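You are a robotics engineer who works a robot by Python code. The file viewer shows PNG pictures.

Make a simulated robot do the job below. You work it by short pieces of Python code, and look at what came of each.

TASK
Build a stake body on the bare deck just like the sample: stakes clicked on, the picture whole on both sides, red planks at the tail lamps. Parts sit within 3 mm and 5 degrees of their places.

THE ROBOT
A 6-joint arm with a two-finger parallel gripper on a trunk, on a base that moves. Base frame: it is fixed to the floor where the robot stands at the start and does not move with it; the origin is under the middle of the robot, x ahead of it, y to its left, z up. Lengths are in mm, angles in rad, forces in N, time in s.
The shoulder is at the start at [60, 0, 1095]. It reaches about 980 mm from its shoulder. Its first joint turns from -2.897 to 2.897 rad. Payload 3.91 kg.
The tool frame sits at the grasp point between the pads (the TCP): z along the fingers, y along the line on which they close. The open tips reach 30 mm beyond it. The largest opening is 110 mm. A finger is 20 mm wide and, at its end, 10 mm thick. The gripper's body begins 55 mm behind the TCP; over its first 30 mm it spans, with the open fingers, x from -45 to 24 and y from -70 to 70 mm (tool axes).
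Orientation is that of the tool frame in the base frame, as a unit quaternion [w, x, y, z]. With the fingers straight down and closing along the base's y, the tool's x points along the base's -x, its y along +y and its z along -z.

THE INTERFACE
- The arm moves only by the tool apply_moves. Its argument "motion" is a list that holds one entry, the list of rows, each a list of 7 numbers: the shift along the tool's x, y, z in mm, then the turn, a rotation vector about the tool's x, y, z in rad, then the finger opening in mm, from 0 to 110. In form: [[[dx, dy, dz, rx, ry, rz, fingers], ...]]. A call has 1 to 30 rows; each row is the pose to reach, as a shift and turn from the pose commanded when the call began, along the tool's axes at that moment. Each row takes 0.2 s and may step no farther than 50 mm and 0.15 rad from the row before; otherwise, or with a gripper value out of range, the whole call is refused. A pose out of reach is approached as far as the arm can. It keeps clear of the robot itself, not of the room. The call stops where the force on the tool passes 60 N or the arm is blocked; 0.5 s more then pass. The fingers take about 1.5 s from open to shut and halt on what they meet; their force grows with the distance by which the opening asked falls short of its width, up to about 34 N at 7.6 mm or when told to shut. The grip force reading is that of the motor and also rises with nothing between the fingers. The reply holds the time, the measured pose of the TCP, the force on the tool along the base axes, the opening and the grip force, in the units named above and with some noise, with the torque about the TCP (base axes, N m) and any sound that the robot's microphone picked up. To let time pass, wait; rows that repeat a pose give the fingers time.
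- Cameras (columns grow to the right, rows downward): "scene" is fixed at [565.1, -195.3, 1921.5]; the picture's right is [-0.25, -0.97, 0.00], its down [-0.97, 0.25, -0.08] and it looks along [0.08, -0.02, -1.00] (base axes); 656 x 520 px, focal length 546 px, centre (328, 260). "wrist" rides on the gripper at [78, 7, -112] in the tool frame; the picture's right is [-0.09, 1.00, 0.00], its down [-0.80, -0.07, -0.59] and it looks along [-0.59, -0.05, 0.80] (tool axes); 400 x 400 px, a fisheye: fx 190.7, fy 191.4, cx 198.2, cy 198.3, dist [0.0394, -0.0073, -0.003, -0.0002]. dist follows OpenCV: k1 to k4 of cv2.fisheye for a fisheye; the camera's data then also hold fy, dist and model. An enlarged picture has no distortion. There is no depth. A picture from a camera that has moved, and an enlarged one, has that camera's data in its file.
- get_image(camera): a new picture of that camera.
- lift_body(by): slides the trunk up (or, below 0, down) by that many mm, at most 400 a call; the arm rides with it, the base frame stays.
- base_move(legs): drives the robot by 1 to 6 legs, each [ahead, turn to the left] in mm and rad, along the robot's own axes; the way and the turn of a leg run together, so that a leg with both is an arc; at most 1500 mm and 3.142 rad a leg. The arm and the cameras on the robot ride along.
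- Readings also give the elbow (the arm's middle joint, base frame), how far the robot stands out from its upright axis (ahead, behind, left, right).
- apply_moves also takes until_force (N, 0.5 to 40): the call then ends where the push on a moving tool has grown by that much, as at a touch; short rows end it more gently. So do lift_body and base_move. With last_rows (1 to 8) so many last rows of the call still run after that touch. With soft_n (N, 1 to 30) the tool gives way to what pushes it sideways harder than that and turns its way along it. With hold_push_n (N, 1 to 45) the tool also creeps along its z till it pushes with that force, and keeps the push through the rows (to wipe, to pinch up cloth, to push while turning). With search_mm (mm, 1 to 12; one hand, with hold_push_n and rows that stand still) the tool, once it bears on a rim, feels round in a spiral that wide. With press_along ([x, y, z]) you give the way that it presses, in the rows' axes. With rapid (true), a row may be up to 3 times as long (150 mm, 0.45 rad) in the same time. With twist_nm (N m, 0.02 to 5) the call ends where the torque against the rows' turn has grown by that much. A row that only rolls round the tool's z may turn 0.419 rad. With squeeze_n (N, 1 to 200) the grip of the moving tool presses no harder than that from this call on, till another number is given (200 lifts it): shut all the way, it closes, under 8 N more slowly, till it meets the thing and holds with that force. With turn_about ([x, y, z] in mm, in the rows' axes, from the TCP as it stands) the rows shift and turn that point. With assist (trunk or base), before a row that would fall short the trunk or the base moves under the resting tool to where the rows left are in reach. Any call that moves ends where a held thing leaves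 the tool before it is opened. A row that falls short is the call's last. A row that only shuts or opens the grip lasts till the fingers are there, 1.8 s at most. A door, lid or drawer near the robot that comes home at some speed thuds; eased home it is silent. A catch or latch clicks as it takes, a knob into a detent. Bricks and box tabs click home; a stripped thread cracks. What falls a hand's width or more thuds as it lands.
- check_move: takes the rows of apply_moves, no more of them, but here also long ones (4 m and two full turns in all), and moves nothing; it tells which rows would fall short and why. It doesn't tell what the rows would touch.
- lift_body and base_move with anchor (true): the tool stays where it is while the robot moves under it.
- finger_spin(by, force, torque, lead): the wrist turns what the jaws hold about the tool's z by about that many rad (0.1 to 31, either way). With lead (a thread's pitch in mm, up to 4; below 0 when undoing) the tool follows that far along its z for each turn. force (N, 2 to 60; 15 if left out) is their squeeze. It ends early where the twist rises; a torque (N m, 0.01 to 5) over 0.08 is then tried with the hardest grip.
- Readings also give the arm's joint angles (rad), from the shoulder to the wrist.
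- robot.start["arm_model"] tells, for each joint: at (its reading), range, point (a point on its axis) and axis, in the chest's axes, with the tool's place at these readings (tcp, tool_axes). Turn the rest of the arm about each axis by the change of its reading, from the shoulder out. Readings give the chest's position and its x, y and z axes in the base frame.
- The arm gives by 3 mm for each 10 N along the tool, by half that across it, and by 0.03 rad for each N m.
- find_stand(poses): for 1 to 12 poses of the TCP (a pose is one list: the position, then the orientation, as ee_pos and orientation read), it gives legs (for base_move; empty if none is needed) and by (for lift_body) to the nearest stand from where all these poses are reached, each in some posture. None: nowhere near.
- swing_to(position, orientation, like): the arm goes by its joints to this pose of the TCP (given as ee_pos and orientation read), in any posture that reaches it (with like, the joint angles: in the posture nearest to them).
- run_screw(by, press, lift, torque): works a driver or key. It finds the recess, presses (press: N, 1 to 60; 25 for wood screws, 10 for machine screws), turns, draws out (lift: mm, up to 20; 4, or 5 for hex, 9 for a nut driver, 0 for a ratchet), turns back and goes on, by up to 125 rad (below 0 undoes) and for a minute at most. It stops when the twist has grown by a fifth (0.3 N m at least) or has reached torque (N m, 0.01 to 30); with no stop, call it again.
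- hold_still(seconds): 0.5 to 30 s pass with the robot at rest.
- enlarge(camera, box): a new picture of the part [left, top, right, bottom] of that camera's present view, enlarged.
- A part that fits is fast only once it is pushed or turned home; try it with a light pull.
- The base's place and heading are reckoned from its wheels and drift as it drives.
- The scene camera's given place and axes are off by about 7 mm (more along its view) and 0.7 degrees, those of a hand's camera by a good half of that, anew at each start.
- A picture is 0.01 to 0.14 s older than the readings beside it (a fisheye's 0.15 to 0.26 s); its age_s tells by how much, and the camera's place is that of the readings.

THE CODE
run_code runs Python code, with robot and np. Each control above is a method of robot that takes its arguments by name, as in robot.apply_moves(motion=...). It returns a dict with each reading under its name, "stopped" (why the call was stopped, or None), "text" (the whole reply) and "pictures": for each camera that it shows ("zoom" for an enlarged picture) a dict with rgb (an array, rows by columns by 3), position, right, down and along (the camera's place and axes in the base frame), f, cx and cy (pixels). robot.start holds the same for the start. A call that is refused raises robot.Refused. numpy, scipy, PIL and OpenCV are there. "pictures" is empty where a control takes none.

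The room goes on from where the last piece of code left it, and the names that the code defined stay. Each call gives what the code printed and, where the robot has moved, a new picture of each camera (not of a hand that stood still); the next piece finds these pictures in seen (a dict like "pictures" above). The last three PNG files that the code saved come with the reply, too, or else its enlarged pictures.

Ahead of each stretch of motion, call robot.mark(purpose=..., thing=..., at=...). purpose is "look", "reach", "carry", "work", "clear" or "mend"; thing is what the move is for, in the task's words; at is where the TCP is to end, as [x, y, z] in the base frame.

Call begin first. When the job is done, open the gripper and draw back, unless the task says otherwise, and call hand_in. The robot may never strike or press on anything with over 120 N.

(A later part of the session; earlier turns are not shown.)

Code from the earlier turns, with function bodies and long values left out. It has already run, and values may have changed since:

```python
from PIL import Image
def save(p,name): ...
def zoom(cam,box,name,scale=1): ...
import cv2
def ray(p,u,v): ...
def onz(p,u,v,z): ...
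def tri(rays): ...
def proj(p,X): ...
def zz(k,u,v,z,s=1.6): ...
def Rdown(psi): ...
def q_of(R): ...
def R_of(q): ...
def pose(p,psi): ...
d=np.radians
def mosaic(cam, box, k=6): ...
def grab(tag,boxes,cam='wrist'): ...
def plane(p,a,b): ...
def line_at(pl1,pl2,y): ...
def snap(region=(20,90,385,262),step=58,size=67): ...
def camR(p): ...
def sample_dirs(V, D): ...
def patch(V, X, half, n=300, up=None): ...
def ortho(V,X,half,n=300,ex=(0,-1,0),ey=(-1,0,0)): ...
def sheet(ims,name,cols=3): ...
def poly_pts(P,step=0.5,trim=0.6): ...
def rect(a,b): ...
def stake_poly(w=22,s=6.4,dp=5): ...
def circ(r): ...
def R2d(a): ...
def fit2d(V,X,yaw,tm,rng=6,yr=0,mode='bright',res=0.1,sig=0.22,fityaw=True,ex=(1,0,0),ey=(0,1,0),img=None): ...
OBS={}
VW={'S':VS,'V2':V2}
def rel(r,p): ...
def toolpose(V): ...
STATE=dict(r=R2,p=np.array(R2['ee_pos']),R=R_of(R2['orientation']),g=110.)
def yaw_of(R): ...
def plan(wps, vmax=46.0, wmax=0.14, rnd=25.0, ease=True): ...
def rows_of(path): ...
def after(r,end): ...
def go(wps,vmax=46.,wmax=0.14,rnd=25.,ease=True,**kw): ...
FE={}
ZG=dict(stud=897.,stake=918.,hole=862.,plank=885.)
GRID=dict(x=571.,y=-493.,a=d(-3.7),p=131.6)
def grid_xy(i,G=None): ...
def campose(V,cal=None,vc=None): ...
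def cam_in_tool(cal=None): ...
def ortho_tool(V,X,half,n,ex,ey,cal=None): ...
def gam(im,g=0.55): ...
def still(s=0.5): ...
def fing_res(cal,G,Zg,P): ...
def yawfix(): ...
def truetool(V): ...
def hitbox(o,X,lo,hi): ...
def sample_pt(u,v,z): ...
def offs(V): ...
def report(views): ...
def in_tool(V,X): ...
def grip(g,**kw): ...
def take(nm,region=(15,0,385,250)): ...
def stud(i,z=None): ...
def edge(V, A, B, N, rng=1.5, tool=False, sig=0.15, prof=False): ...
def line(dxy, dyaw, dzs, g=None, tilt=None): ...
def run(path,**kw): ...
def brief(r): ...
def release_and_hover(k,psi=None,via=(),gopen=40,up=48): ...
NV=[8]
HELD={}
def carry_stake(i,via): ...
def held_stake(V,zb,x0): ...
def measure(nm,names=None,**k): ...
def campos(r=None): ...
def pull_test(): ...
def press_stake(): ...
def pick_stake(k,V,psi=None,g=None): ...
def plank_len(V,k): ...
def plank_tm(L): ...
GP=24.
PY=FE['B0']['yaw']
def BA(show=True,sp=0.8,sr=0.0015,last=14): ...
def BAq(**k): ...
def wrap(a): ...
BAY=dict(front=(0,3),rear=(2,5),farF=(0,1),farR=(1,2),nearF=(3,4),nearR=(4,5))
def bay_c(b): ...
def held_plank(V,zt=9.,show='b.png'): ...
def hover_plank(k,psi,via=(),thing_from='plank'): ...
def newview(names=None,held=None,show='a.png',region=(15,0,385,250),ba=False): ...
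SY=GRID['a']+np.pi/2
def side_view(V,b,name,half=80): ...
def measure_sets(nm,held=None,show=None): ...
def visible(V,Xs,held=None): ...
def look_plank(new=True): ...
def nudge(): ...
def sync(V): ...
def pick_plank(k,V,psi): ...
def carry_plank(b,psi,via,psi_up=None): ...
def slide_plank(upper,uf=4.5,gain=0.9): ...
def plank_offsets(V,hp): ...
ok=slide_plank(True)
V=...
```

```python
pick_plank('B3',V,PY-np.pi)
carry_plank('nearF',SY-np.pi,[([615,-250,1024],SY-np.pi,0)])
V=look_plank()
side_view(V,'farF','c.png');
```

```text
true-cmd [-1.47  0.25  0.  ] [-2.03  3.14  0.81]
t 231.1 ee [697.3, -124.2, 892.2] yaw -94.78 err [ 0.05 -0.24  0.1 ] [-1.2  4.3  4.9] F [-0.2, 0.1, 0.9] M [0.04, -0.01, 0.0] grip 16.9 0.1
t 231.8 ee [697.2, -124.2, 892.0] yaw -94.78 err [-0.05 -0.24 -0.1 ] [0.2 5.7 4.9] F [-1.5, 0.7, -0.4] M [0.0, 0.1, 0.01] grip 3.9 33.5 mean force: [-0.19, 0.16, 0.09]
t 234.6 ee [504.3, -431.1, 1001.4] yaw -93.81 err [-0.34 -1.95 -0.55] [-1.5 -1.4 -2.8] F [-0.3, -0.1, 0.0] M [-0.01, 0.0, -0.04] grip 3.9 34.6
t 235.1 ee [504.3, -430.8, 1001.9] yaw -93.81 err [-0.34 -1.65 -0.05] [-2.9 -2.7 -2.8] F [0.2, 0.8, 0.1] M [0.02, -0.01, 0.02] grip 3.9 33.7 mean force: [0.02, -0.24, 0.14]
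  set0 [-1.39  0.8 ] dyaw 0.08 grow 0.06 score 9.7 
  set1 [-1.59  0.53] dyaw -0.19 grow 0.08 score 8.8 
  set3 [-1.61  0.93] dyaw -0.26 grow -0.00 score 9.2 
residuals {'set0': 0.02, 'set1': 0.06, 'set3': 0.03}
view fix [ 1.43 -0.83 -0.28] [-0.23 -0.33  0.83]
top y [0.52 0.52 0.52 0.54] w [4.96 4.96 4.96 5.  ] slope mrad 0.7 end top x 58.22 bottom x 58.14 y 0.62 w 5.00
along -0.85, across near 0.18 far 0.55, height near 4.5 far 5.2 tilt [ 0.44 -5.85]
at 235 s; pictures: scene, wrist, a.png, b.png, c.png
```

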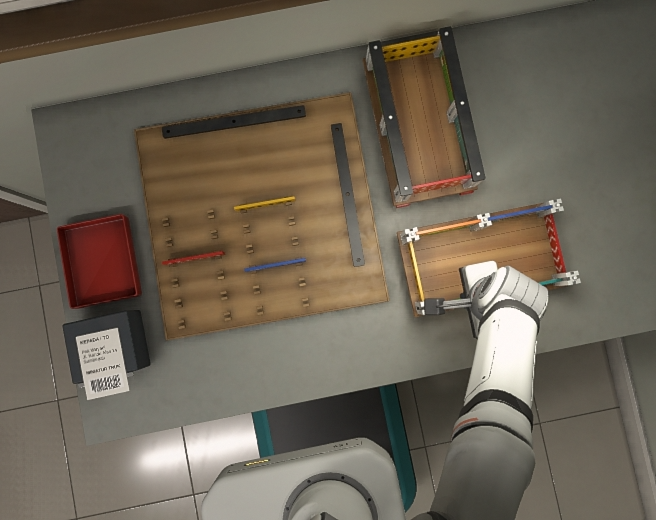

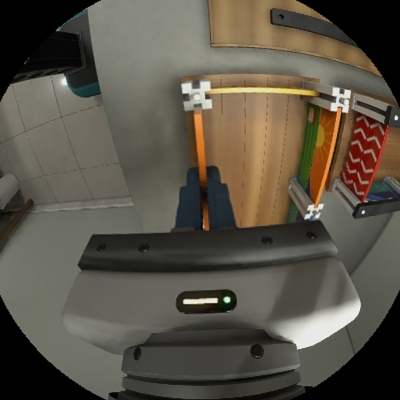

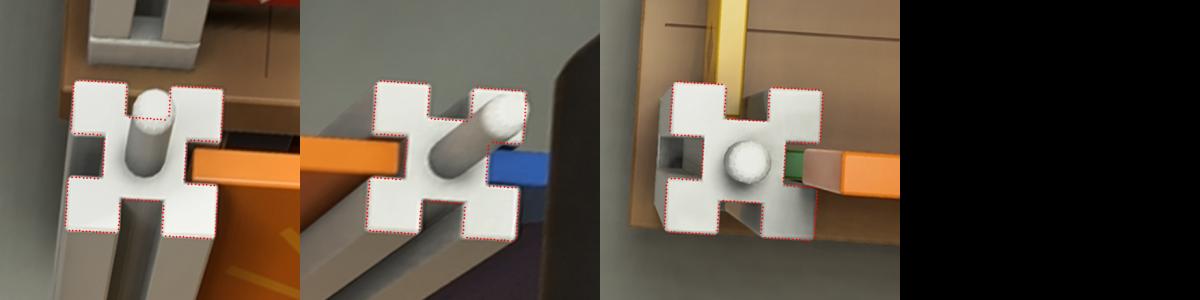

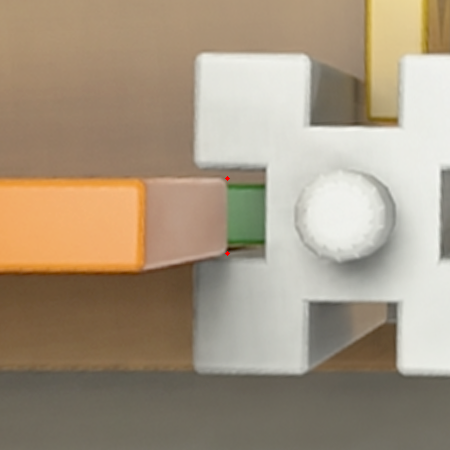

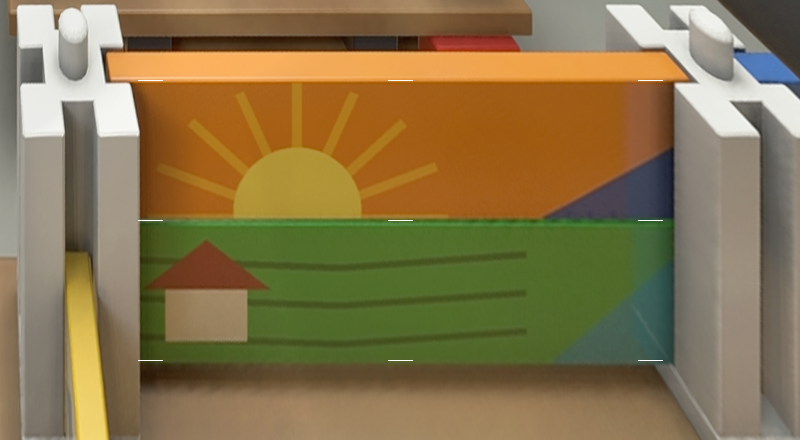

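```python
ok=slide_plank(True);print(ok)
if ok: V=hover_plank('B2',PY-np.pi,via=[([575,-280,1020],PY-np.pi,GP)])
```

```text
t 239.0 ee [505.1, -428.4, 968.0] yaw -93.81 err [ 0.09  0.   -0.05] [-0.1 -2.8 -5.7] F [0.3, -0.5, 1.6] M [0.05, 0.02, 0.02] grip 3.9 34.3 stopped in row 16: the force on the tool changed by as much as was asked; the commanded pose now lies on the row's line, as far along as the tool got
went [  1.6   0.  -35. ] needed 32.9
True
t 239.7 ee [505.2, -428.1, 967.0] yaw -93.81 err [ 0.19  0.3  -1.05] [-1.5 -1.4 -5.7] F [0.2, 0.1, -0.9] M [0.02, -0.03, 0.03] grip 24.0 0.1 mean force: [-0.33, -0.77, 0.53]
t 242.3 ee [656.8, -120.2, 926.3] yaw -94.78 err [1.   0.01 0.16] [-4.4 -4.1  4.3] F [-0.8, 0.9, 0.2] M [0.01, 0.0, 0.0] grip 24.0 0.0
t 242.8 ee [656.6, -120.3, 926.7] yaw -94.94 err [ 0.8  -0.09  0.56] [-1.6 -4.2  1.5] F [0.0, -0.2, 0.3] M [-0.02, -0.03, 0.0] grip 24.0 0.1 mean force: [-0.19, -0.07, 0.02]
  hole2 [-0.61 -0.53] dyaw 0.00 grow -0.16 score 7.1 
  B2 [-1.03 -2.14] dyaw 0.01 grow -0.09 score 6.1 
  B5 [-0.57 -0.27] dyaw 0.21 grow -0.08 score 6.1 
residuals {'hole2': 0.08, 'B2': 0.47, 'B5': 0.64}
view fix [ 0.57  0.92 -0.72] [ 0.39 -2.58 -2.39]
at 243 s; pictures: scene, wrist, a.png
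```

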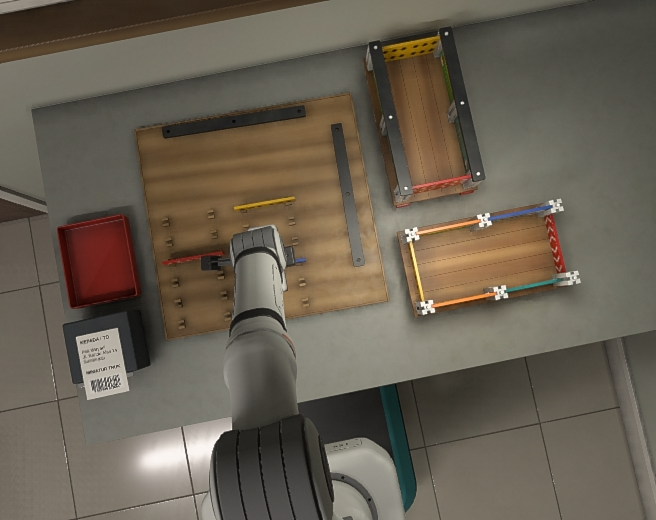

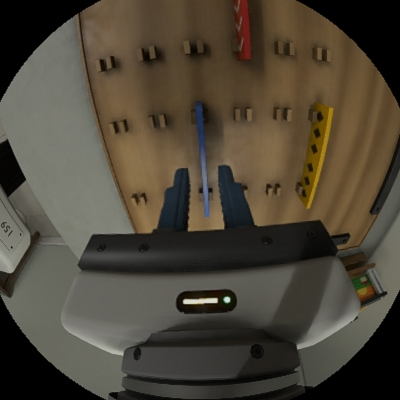

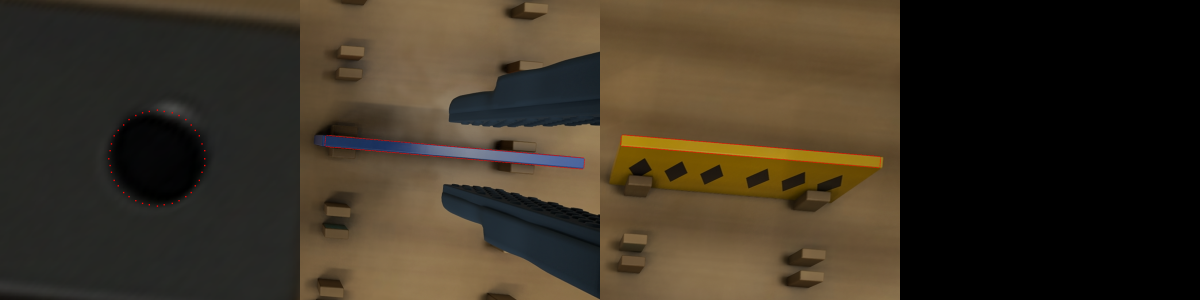

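```python
pick_plank('B2',V,PY-np.pi)
OBS.pop(('V%d'%NV[0],'B5'))
carry_plank('nearR',SY,[([605,-265,1024],d(-30),0)])
V=look_plank()
side_view(V,'farR','c.png');
```

```text
true-cmd [-1.24  0.04  0.  ] [-4.37 -2.15  2.21]
t 243.8 ee [658.2, -118.5, 892.2] yaw -95.11 err [ 1.25  1.85 -0.12] [0.3 5.7 0.2] F [-0.1, 0.8, 0.1] M [-0.02, -0.01, -0.01] grip 16.7 0.0
t 244.6 ee [657.9, -118.9, 893.2] yaw -95.11 err [0.95 1.45 0.88] [0.3 5.7 0.2] F [-0.2, 1.0, -0.3] M [0.02, 0.07, -0.01] grip 3.7 33.7 mean force: [-0.56, 0.11, 0.27]
t 250.2 ee [496.3, -558.4, 1001.8] yaw 86.19 err [ 0.06  0.45 -0.29] [ 0.2  5.7 -2.8] F [0.7, 0.3, 0.5] M [0.02, 0.01, 0.0] grip 3.7 34.0
t 250.7 ee [496.4, -558.0, 1001.9] yaw 86.19 err [ 0.16  0.85 -0.19] [ 0.2  5.7 -2.8] F [-0.2, 0.1, 0.3] M [0.04, -0.02, -0.02] grip 3.7 33.5 mean force: [-0.24, 0.06, 0.01]
  set1 [0.69 0.21] dyaw -0.12 grow 0.12 score 9.8 
  set2 [ 0.5  -0.14] dyaw -0.02 grow 0.00 score 8.2 
  set5 [0.3  0.02] dyaw -0.13 grow -0.02 score 7.3 
residuals {'set1': 0.03, 'set2': 0.04, 'set5': 0.02}
view fix [-0.22  0.06 -0.24] [-0.26  0.21  0.6 ]
top y [0.46 0.48 0.48 0.48] w [4.92 4.96 4.96 5.04] slope mrad 0.7 end top x 57.54 bottom x 57.42 y -0.02 w 6.76
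along -1.77, across near -0.75 far -0.48, height near 3.8 far 3.9 tilt [-4.74  1.35]
at 251 s; pictures: scene, wrist, a.png, b.png, c.png
```

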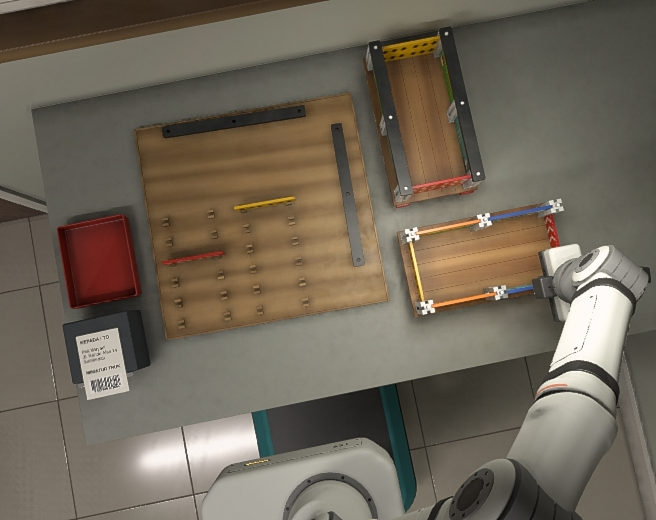

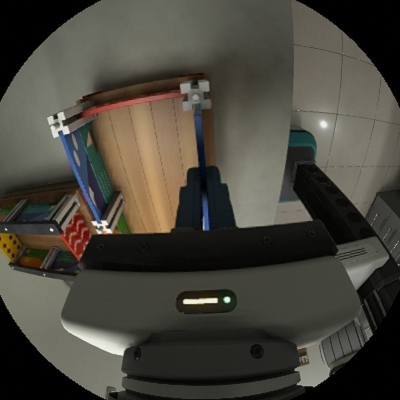

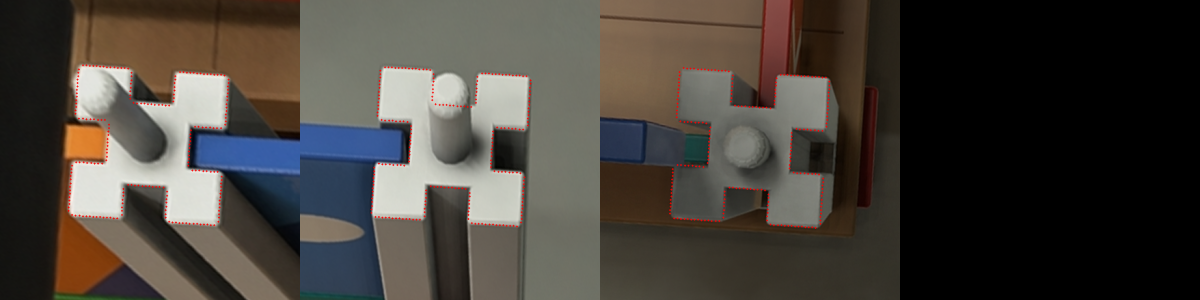

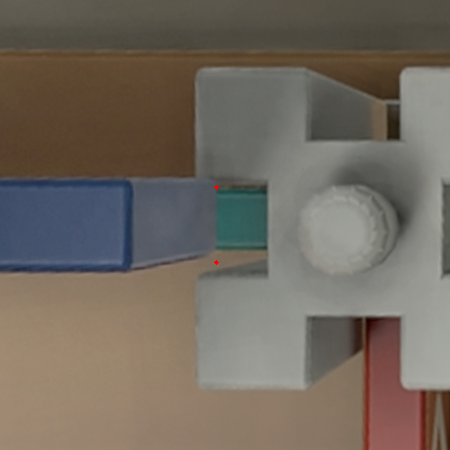

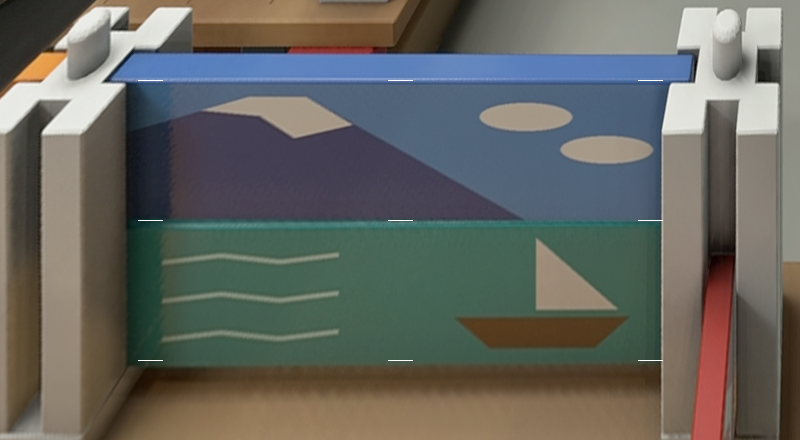

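```python
ok=slide_plank(True,gain=0.95);print(ok)
if ok: V=hover_plank('A3',PY,via=[([605,-260,1020],PY,GP)])
```

```text
t 254.5 ee [497.2, -559.6, 969.8] yaw 86.19 err [ 0.48  0.96 -0.19] [ 0.2  5.7 -4.9] F [-0.7, 0.0, 1.2] M [0.0, -0.03, 0.0] grip 3.7 33.9 stopped in row 15: the force on the tool changed by as much as was asked; the commanded pose now lies on the row's line, as far along as the tool got
went [  1.   -1.5 -33.7] needed 31.9
True
t 255.2 ee [497.3, -559.6, 969.5] yaw 86.19 err [ 0.58  0.96 -0.49] [ 0.2  5.7 -4.9] F [0.1, -0.2, -0.1] M [0.05, -0.06, 0.0] grip 23.6 0.0 mean force: [0.14, -0.13, 0.57]
t 259.1 ee [709.1, 28.2, 925.4] yaw 85.06 err [ 0.24  0.51 -0.93] [-1.5 -1.4  1.5] F [-0.2, -1.0, -0.5] M [0.02, -0.03, 0.01] grip 23.6 0.0
t 259.6 ee [708.9, 27.8, 925.6] yaw 85.06 err [ 0.04  0.11 -0.73] [-1.5 -1.4  1.5] F [-0.1, -0.3, -0.2] M [-0.02, 0.02, 0.0] grip 23.6 0.0 mean force: [0.27, 0.36, -0.16]
  hole0 [-1.36  0.19] dyaw 0.00 grow -0.16 score 7.1 
  A3 [ 0.14 -0.63] dyaw -0.01 grow -0.01 score 5.9 
residuals {'hole0': 0.11, 'A3': 0.05}
view fix [-0.29  0.01  1.01] [ 0.11  0.14 -1.79]
at 260 s; pictures: scene, wrist, a.png
```

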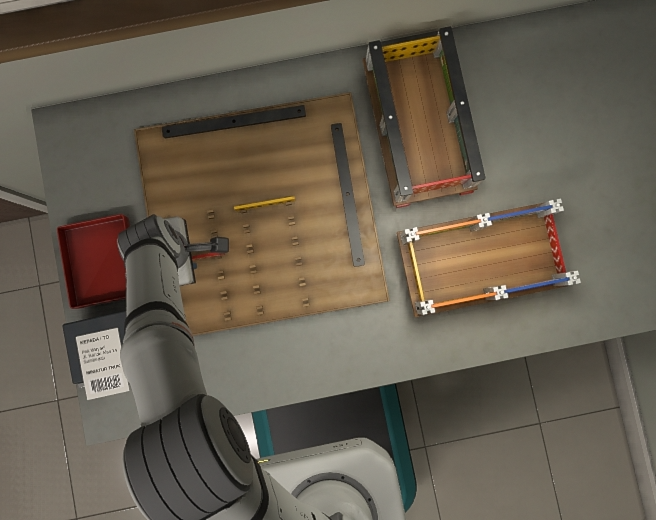

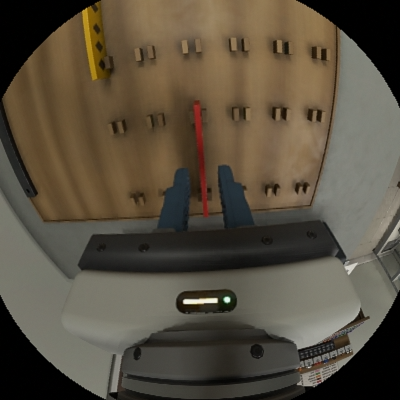

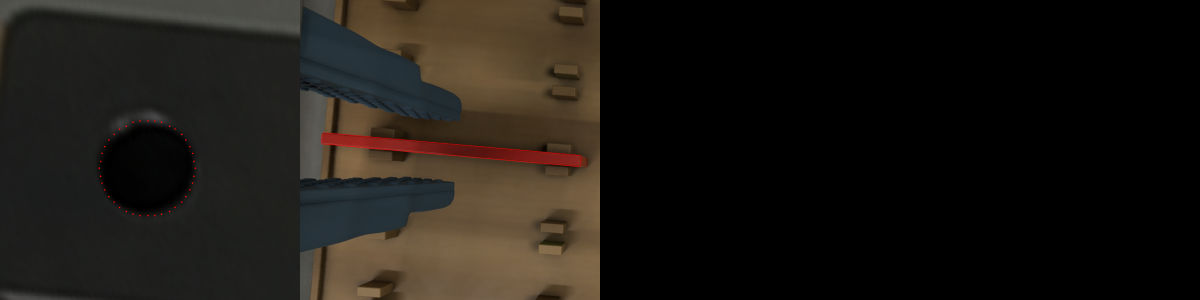

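```python
pick_plank('A3',V,PY)
carry_plank('rear',GRID['a'],[([635,-250,1024],d(42),0)])
V=look_plank()
side_view(V,'nearR','c.png');
```

```text
true-cmd [-0.31  1.04  0.  ] [ 1.36 -4.19  0.79]
t 260.5 ee [709.1, 26.8, 892.5] yaw 85.06 err [-0.1   0.15  0.22] [-1.5 -1.4  2.1] F [0.4, 0.6, 0.5] M [-0.03, 0.0, 0.01] grip 16.8 0.0
t 261.3 ee [709.5, 25.1, 893.6] yaw 85.06 err [ 0.3  -1.55  1.32] [-1.5 -1.4  2.1] F [-0.3, -0.5, 0.4] M [0.01, -0.01, -0.04] grip 3.9 34.0 mean force: [-0.18, -0.05, 0.22]
t 265.5 ee [557.3, -627.2, 1003.4] yaw -3.67 err [0.36 0.66 1.3 ] [ 0.1  4.  -0.2] F [0.5, 0.3, -0.2] M [0.0, -0.02, 0.04] grip 3.9 33.6
t 266.0 ee [557.3, -627.1, 1003.2] yaw -3.67 err [0.36 0.76 1.1 ] [ 0.1  4.  -0.2] F [-0.4, -0.4, 0.1] M [-0.01, 0.02, 0.0] grip 3.9 34.0 mean force: [-0.06, 0.17, -0.16]
  set1 [ 0.95 -0.86] dyaw -0.22 grow 0.06 score 9.7 
  set4 [ 0.99 -0.85] dyaw -0.12 grow -0.00 score 9.7 
  set5 [ 1.03 -0.71] dyaw -0.28 grow -0.01 score 8.6 
residuals {'set1': 0.03, 'set4': 0.02, 'set5': 0.02}
view fix [-0.89  0.6   0.1 ] [0.39 0.34 0.18]
top y [0.6  0.68 0.68 0.64] w [4.8  4.64 4.64 4.72] slope mrad 1.3 end top x 57.98 bottom x 57.90 y 0.08 w 5.76
along -0.41, across near -1.15 far -1.16, height near 5.6 far 5.2 tilt [-4.08 -2.49]
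at 266 s; pictures: scene, wrist, a.png, b.png, c.png
```

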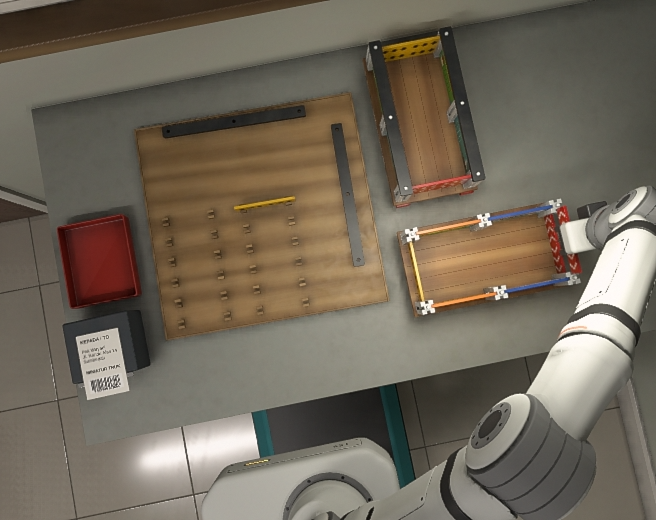

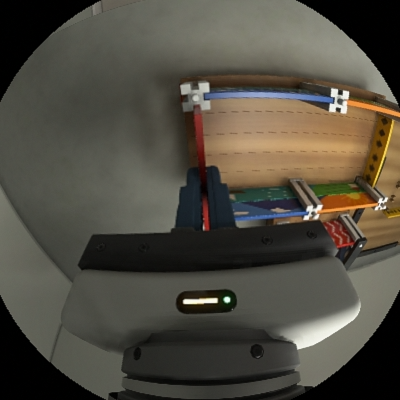

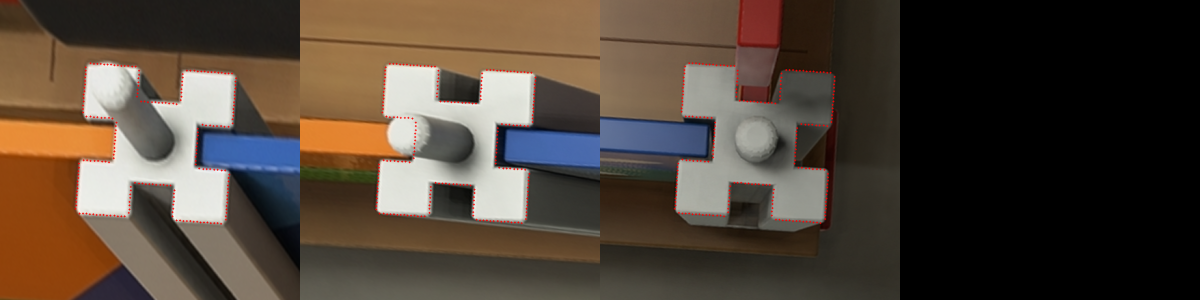

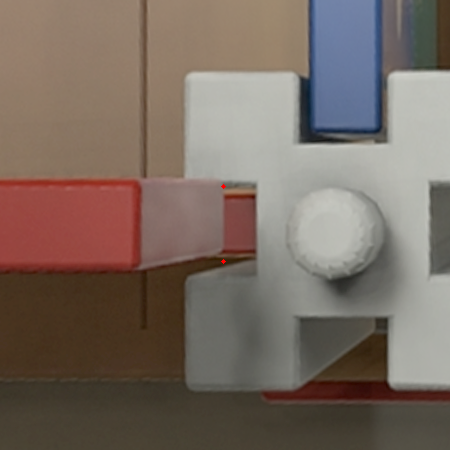

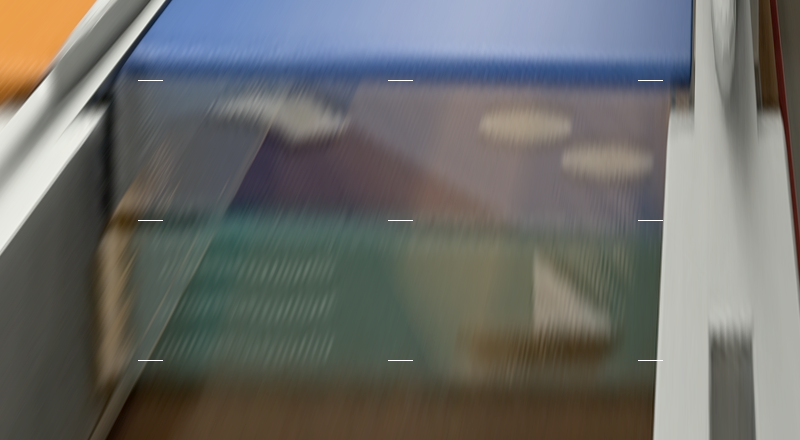

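```python
ok=slide_plank(True);print(ok)
if ok: V=hover_plank('B5',PY,via=[([665,-320,1020],d(48),GP)])
```

```text
t 269.8 ee [557.7, -628.6, 969.7] yaw -3.78 err [1.19 0.27 1.1 ] [-2.   0.1 -2.1] F [-0.2, 0.0, 0.8] M [0.0, -0.03, 0.04] grip 3.9 33.8 stopped in row 16: the force on the tool changed by as much as was asked; the commanded pose now lies on the row's line, as far along as the tool got
went [ -1.3  -0.2 -34.8] needed 33.4
True
t 270.6 ee [557.0, -629.2, 968.3] yaw -3.78 err [ 0.49 -0.33 -0.3 ] [-2.   0.1 -2.1] F [-0.5, -0.5, -0.7] M [0.01, 0.01, 0.01] grip 23.4 0.0 mean force: [-0.04, 0.39, 0.78]
t 274.2 ee [776.3, -131.4, 926.2] yaw 84.81 err [ 0.89 -0.39 -0.11] [ 0.   0.  -2.8] F [0.5, -0.3, 0.7] M [0.04, 0.02, 0.0] grip 23.4 0.0
t 274.7 ee [776.0, -131.5, 926.5] yaw 84.81 err [ 0.59 -0.49  0.19] [ 0.   0.  -2.8] F [0.0, 0.3, 0.6] M [-0.04, -0.02, 0.0] grip 23.4 0.1 mean force: [0.16, 0.32, -0.43]
  hole1 [-0.91  1.67] dyaw 0.00 grow -0.10 score 7.3 
  hole2 [-0.8  2. ] dyaw -0.00 grow -0.07 score 7.4 
  B5 [-0.52  1.99] dyaw 0.07 grow 0.07 score 6.8 
residuals {'hole1': 0.09, 'hole2': 0.03, 'B5': 0.05}
view fix [ 0.35 -1.81  0.11] [-0.3  -0.86  0.13]
at 275 s; pictures: scene, wrist, a.png
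```

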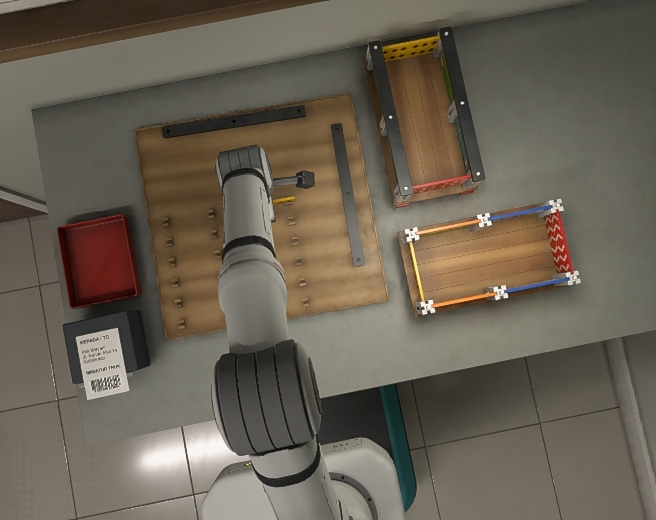

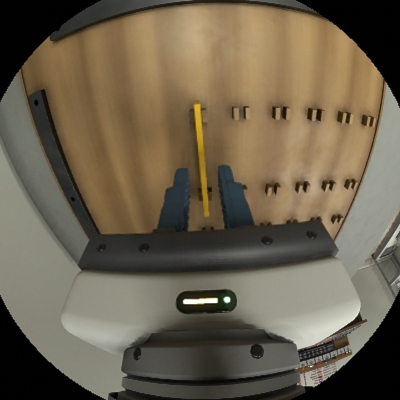

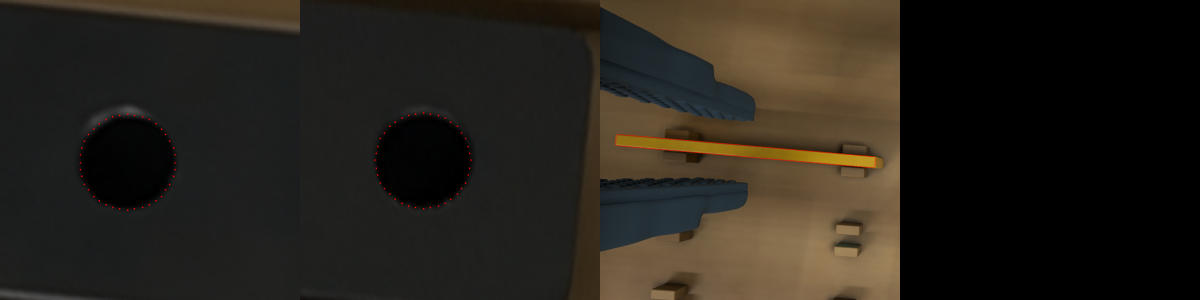

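```python
H0,H1,H2=[FE['hole%d'%i]['X'] for i in range(3)]
u=(H0-H2)/np.linalg.norm(H0-H2);n=np.array([-u[1],u[0],0]);print('rail1',H1,np.degrees(np.arctan2(u[1],u[0])),np.linalg.norm(H0-H2))
wA=edge(V,H1+11*n-u*60,H1+11*n-u*20,n,2.5);wB=edge(V,H1-11*n-u*60,H1-11*n-u*20,-n,2.5);print('half widths',wA,wB,'end',edge(V,H2-11*u-4*n,H2-11*u+4*n,-u,3))
im1=gam(ortho(V,H2+u*30,50,1000,u,n),0.55)[300:700]
im2=gam(ortho(V,H2+u*30+n*(11+wA[0]),50,1000,u,(0,0,-1)),0.55)[350:700].copy()
for k in range(0,11,2): cv2.line(im2,(480,150+k*10),(520,150+k*10),(255,255,0),1)
sheet([im1,im2],'c.png',1)
pick_plank('B5',V,PY)
carry_plank('front',GRID['a'],[([675,-245,1024],d(42),0)])
V=look_plank()
```

```text
rail1 [ 951.67 -111.9   863.58] 83.99313383546374 259.88552614929415
half widths (np.float64(0.10000000000000275), np.float64(127.20361159128504)) (np.float64(0.18000000000000282), np.float64(54.6079622144995)) end (np.float64(0.960000000000004), np.float64(48.23315551187393))
true-cmd [0.15 1.   0.  ] [ 2.24 -0.84  0.09]
t 275.6 ee [776.0, -132.1, 891.7] yaw 84.81 err [ 0.79 -0.18 -0.68] [ 0.   0.  -2.7] F [0.7, 0.0, -0.3] M [0.0, 0.02, 0.01] grip 17.0 0.1
t 276.4 ee [775.7, -131.9, 892.3] yaw 84.81 err [ 0.49  0.02 -0.08] [ 0.   0.  -2.7] F [0.1, 0.4, 0.1] M [-0.01, -0.01, 0.01] grip 3.5 33.4 mean force: [0.05, -0.21, 0.16]
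t 279.8 ee [574.0, -369.8, 1002.2] yaw -3.67 err [ 0.49 -1.45  0.04] [ 2.1  3.9 -0.4] F [-0.6, -0.2, 0.3] M [0.01, -0.03, 0.0] grip 3.5 34.2
t 280.3 ee [574.3, -369.8, 1002.1] yaw -3.67 err [ 0.79 -1.45 -0.06] [ 2.1  3.9 -0.4] F [0.4, -0.8, -0.3] M [0.02, 0.03, -0.01] grip 3.5 33.9 mean force: [0.31, 0.34, -0.13]
  set1 [ 1.1  -0.09] dyaw 0.00 grow 0.09 score 9.1 
  set3 [0.78 0.04] dyaw 0.04 grow -0.01 score 7.9 
  set4 [0.73 0.  ] dyaw -0.13 grow 0.04 score 9.2 
residuals {'set1': 0.08, 'set3': 0.03, 'set4': 0.06}
view fix [-0.62 -0.07 -0.13] [-0.    0.66 -0.29]
top y [0.44 0.44 0.74 0.74] w [5.04 5.12 4.84 4.84] slope mrad 13.3 end top x 57.62 bottom x 57.98 y 0.44 w 5.44
along -0.20, across near -0.14 far -0.07, height near 5.1 far 4.8 tilt [-2.55 -0.29]
at 280 s; pictures: scene, wrist, c.png, a.png, b.png
```

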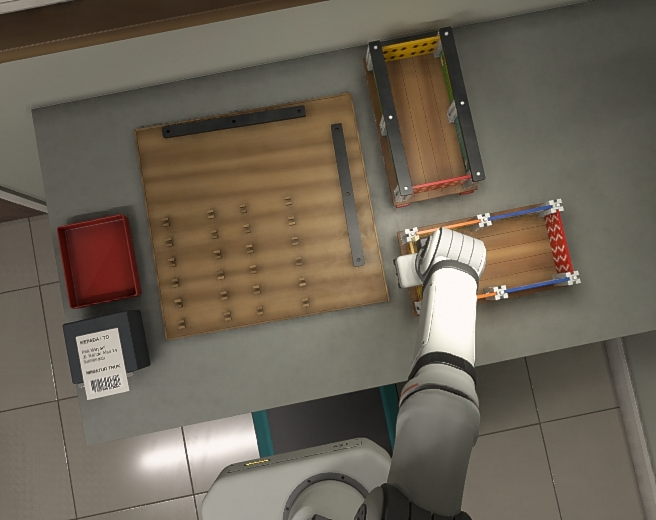

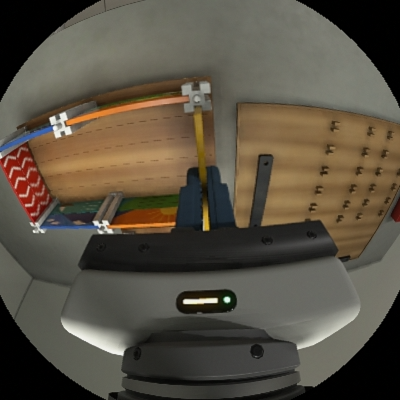

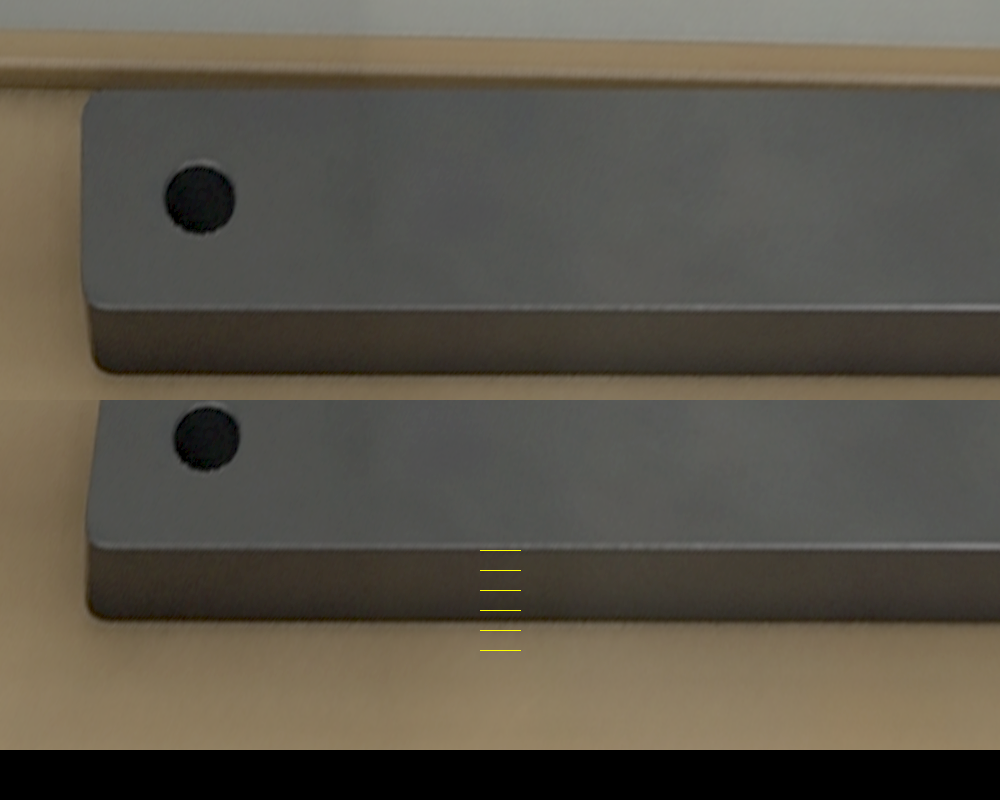

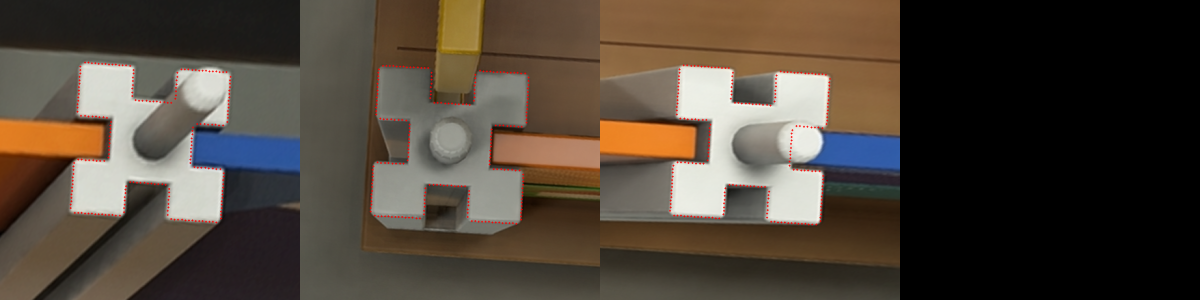

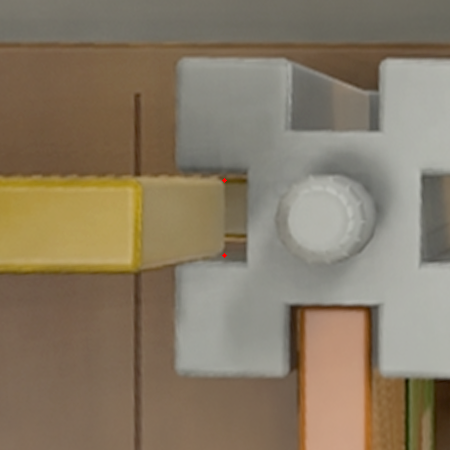

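```python
ok=slide_plank(True);print(ok)
def rail_pose(ids):
    A,B,C=[FE['hole%d'%i]['X'] for i in ids];u=A-C
    return (A+B+C)/3,np.arctan2(u[1],u[0])
ZFLOOR=ZG['stake']-62;print('floor',ZFLOOR,ZG)
GR=42.
def hover_rail(ids,via,gopen,thing_from,z=915):
    X,psi=rail_pose(ids);p0=STATE['p'].copy()
    robot.mark(purpose='clear',thing=thing_from,at=[float(p0[0]),float(p0[1]),1015.])
    grip(gopen)
    robot.mark(purpose='reach',thing='rail',at=[float(X[0]),float(X[1]),float(ZFLOOR+31.2)])
    pa=plan([([p0[0],p0[1],1022],None,gopen)]+list(via)+[([X[0],X[1],990],psi,GR),([X[0],X[1],z],psi,GR)],rnd=18)
    t=robot.check_move(motion=[rows_of(pa)])['text'];print(t)
    if 'every row' not in t: return None
    run(pa);still();return newview()
if ok: V=hover_rail((3,4,5),[([660,-305,1020],d(-5),GR)],GP,'plank')
```

```text
t 284.2 ee [573.8, -368.4, 968.0] yaw -3.67 err [ 0.48  0.03 -0.06] [ 0.  0. -1.] F [0.2, 0.2, 0.9] M [-0.03, -0.04, 0.0] grip 3.5 33.6 stopped in row 16: the force on the tool changed by as much as was asked; the commanded pose now lies on the row's line, as far along as the tool got
went [ -0.9  -0.2 -35.2] needed 33.0
True
floor 856.5704387383297 {'stud': np.float64(901.8416560123599), 'stake': np.float64(918.5704387383297), 'hole': np.float64(863.5907681986441), 'plank': np.float64(883.3909539292263), 'set': np.float64(960.6750840901218)}
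t 284.9 ee [573.8, -368.4, 967.7] yaw -3.67 err [ 0.48  0.03 -0.36] [ 0.  0. -1.] F [-0.6, 0.6, 0.7] M [0.0, -0.03, -0.03] grip 23.9 0.0 mean force: [0.42, -0.18, 0.34]
every row is in reach
t 287.5 ee [754.4, -290.5, 915.2] yaw -5.84 err [ 0.31 -0.13  0.2 ] [0.3 6.  1.6] F [-0.9, -0.3, -0.2] M [0.02, -0.01, -0.01] grip 41.8 0.1
t 288.0 ee [754.4, -290.6, 915.2] yaw -5.84 err [ 0.31 -0.23  0.2 ] [0.3 6.  1.6] F [0.5, -0.5, -0.8] M [-0.03, -0.03, 0.03] grip 41.8 0.1 mean force: [-0.07, 0.03, -0.21]
  hole4 [-0.37 -0.51] dyaw -0.00 grow 0.15 score 4.7 
  hole5 [-0.82 -0.75] dyaw -0.00 grow 0.29 score 5.3 
residuals {'hole4': 0.05, 'hole5': 0.07}
view fix [ 0.56  0.55 -0.45] [ 0.3 -0.3 -1. ]
at 288 s; pictures: scene, wrist, a.png
```

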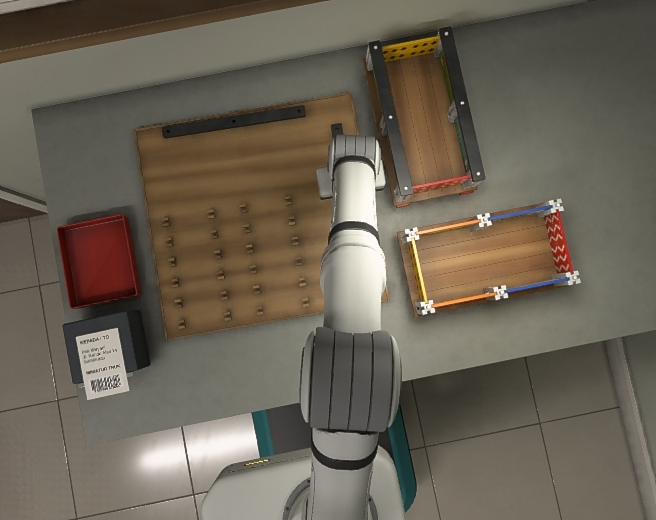

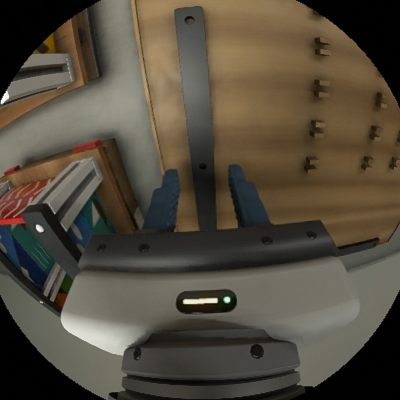

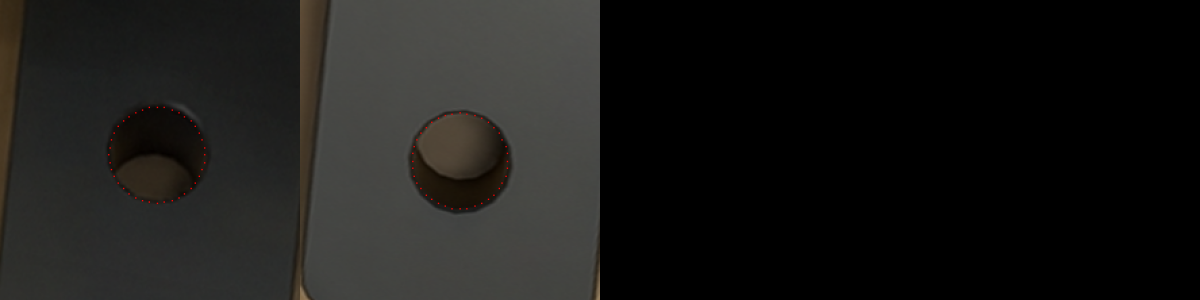

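```python
BA()
pt,Rt=truetool(V);print('tool',pt,'rail top below TCP',pt[2]-ZG['hole'])
g=V['r']['grip_width']
im=gam(ortho_tool(V,[10,0,10],40,800,(0,1,0),(0,0,1)),0.6).copy()
for y in(-g/2,g/2): cv2.line(im,(int(400+y*10),560),(int(400+y*10),640),(255,255,0),1)
cv2.line(im,(60,600),(740,600),(255,255,0),1)
Image.fromarray(im[300:700]).save('b.png')
# distance to the rail from its two holes, 130 mm apart
d4,d5=[cam_in_tool()[1]@OBS[('V%d'%NV[0],k)]['d'] for k in('hole4','hole5')]
n=Rt.T@[0,0,-1.];h=130/np.linalg.norm(d4/(d4@n)-d5/(d5@n));print('rail top in tool z',cam_in_tool()[0]+d4/(d4@n)*h)
```

```text
cost 110.6 n 235 cam in tool [  82.46    2.96 -113.52] +- [0.15 0.17 0.35] rot mrad [ 1.63 -0.47 -1.34] +- [0.59 0.55 0.59]
grid [ 565.25 -498.13   -3.65  129.99] {'hole': 863.6, 'plank': 883.4, 'set': 960.7, 'stake': 918.6, 'stud': 901.9}
set offsets [-0.03  0.04] [-0.   -0.03] [ 0.   -0.03] [0.01 0.05] [ 0.03 -0.02] [ 0.04 -0.02]
worst [(('V12', 'A5'), 0.57), (('V12', 'B5'), 0.54), (('V14', 'A5'), 0.51), (('S', 'A4'), 0.48), (('V12', 'B3'), 0.48), (('V12', 'B4'), 0.39)]
residuals {'hole4': 0.05, 'hole5': 0.07}
tool [ 753.67 -290.71  914.65] rail top below TCP 51.016684805985165
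rail top in tool z [-0.56  0.62 50.92]
at 288 s; pictures: b.png
```

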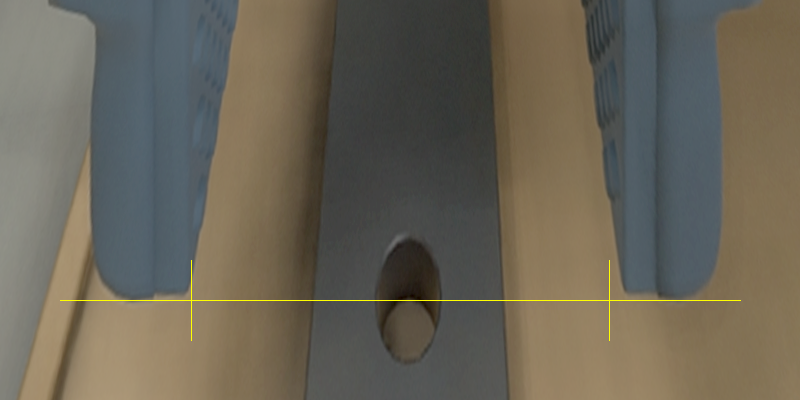

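```python
FC=np.array([0.96,0.7,0])
def pick_rail(ids,V):
    sync(V);X,psi=rail_pose(ids);pt,Rt=truetool(V)
    tgt=X-Rt@FC;tgt[2]=X[2]-7+28.4+0.9;dl=tgt-pt;print('go',dl)
    robot.mark(purpose='reach',thing='rail',at=[float(x) for x in tgt])
    Rn=Rdown(yaw_of(STATE['R'])+0.8*wrap(psi-yaw_of(Rt)))
    r=go([(STATE['p']+[dl[0],dl[1],-7],Rn,34),(STATE['p']+dl,Rn,34)],vmax=12,rnd=3)
    if r['stopped']: raise RuntimeError('stopped')
    r=grip(0)
    for i in ids: FE['hole%d'%i]['live']=False
    return r
def held_rail(V,zt,x0=1.,name='b.png'):
    # holes in the hand: middle and near end, on the plane z=zt of the tool
    Vt=dict(V);pt,Rt=truetool(V);out=[];vis=[]
    for x in(x0,x0+130):
        f=fit2d(V,pt+Rt@[x,0.7,zt],0,circ(3.7),rng=2.5,mode='abs',fityaw=False,ex=Rt[:,0],ey=Rt[:,1]);out.append(Rt.T@(f['X']-pt));vis.append(f['vis']);print('hole',out[-1],'grow %.2f score %.1f'%(f['grow'],f['score']))
    ys=[]
    for x in(45,70,95,118):
        a=edge(V,[x,-10.3,zt],[x+10,-10.3,zt],[0,1,0],1.3,True);b=edge(V,[x,11.7,zt],[x+10,11.7,zt],[0,1,0],1.3,True);ys.append((x+5,0.7+(a[0]+b[0])/2,22+b[0]-a[0]))
    print('edges x,y,w',np.round(ys,2).tolist())
    sheet(vis,name,2);return out,np.array(ys)
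r=pick_rail((3,4,5),V)
NV[0]+=1;V=take('V%d'%NV[0],(100,0,300,240));V['vc']=VW['V%d'%(NV[0]-1)]['vc'].copy()
held_rail(V,22.3)
Image.fromarray(gam(patch(V,truetool(V)[0]-[0,0,25],35,700)['rgb'],0.6)).save('a.png')
```

```text
true-cmd [-0.42 -0.34  0.  ] [-3.43  4.38 -0.43]
go [  1.27  -0.47 -28.72]
t 289.1 ee [755.7, -290.6, 885.9] yaw -5.96 err [ 0.33  0.24 -0.04] [ 2.4  7.9 -0.8] F [-1.0, -0.1, 0.0] M [0.03, 0.03, 0.02] grip 33.7 0.4
t 289.9 ee [756.0, -290.5, 885.9] yaw -5.84 err [ 0.63  0.34 -0.04] [-2.2 -3.9  1.2] F [-0.1, 1.1, 0.7] M [0.07, 0.01, -0.03] grip 21.1 33.8 mean force: [-0.11, 0.16, 0.33]
hole [ 0.89  0.72 22.3 ] grow -0.08 score 5.0
hole [131.15   0.53  22.3 ] grow 0.13 score 6.3
edges x,y,w [[50.0, 0.4, 21.84], [75.0, 0.56, 21.52], [100.0, 0.52, 21.52], [123.0, 0.34, 21.88]]
at 290 s; pictures: scene, wrist, b.png, a.png
```

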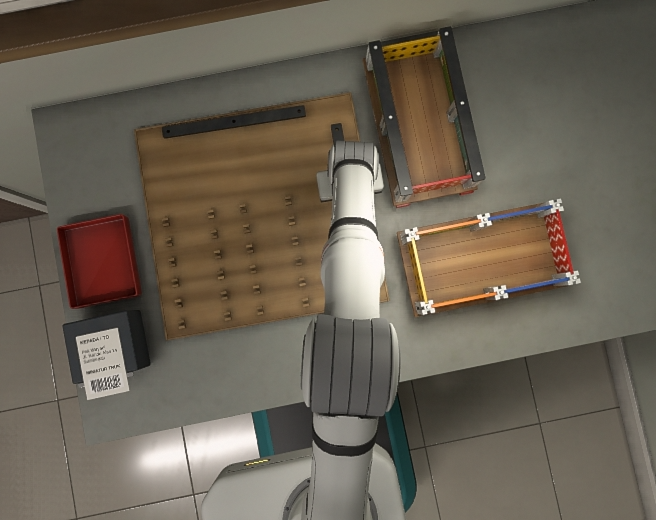

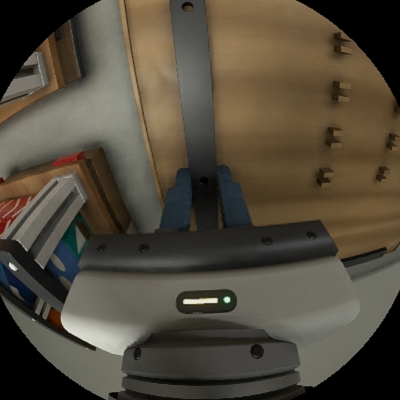

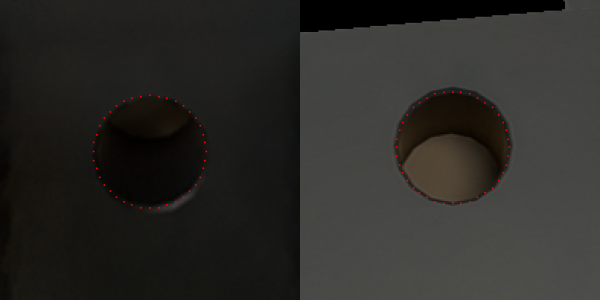

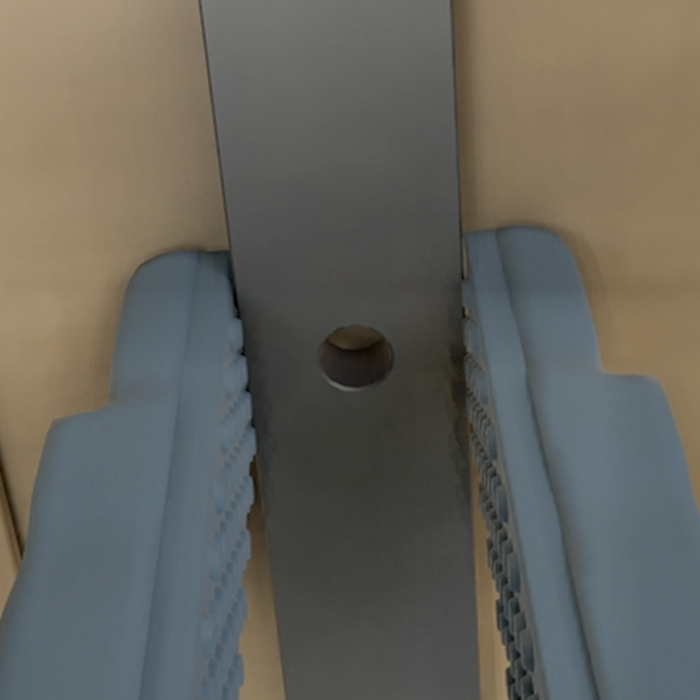

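```python
HR=((-142,-11,22),(143,12,30))
def carry_rail(mid,psi,via,zt):
    p0=STATE['p'].copy();T=FE['set%d'%mid]['X']+[0,0,8.3+4.5+7+zt]-Rdown(psi).apply(FC)
    robot.mark(purpose='carry',thing='rail',at=[float(T[0]),float(T[1]),float(T[2]-13)])
    pa=plan(list(via)+[(T+[0,0,22],psi,0),(T,psi,0)],vmax=40,wmax=0.12,rnd=14)
    t=robot.check_move(motion=[rows_of(pa[:30])])['text'];print(len(pa),t);assert 'every row' in t
    run(pa);still()
p0=STATE['p'].copy()
carry_rail(1,SY,[([p0[0],p0[1],1026],None,0)],22.3)
NV[0]+=1;nm='V%d'%NV[0];V=take(nm)
measure_sets(nm,HR,'a.png');BAq(show=False);print('view fix',V['vc'][:3],V['vc'][3:]*1000)
holes,ys=held_rail(V,22.3)
```

```text
19 every row is in reach
t 294.2 ee [630.2, -502.3, 1003.9] yaw 86.03 err [-0.67 -0.92  1.11] [-4.2  1.5 -5.6] F [0.2, -0.4, -1.1] M [-0.04, -0.01, 0.0] grip 21.0 33.8
t 294.7 ee [631.5, -502.2, 1002.8] yaw 86.03 err [ 0.63 -0.82  0.01] [-4.1  4.4 -5.6] F [-1.0, 0.8, -0.6] M [0.0, -0.03, -0.02] grip 21.0 34.0 mean force: [0.04, -0.36, -0.52]
  set4 [0.16 1.49] dyaw -0.20 grow 0.04 score 8.2 
residuals {'set4': 0.03}
view fix [-0.31 -1.08 -0.22] [-0.52  0.07  0.45]
hole [ 0.62  0.62 22.3 ] grow 0.09 score 6.3
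hole [131.32   0.52  22.3 ] grow -0.12 score 3.7
edges x,y,w [[50.0, 0.58, 22.2], [75.0, 0.56, 21.52], [100.0, 0.56, 22.16], [123.0, 0.38, 21.88]]
at 295 s; pictures: scene, wrist, a.png, b.png
```

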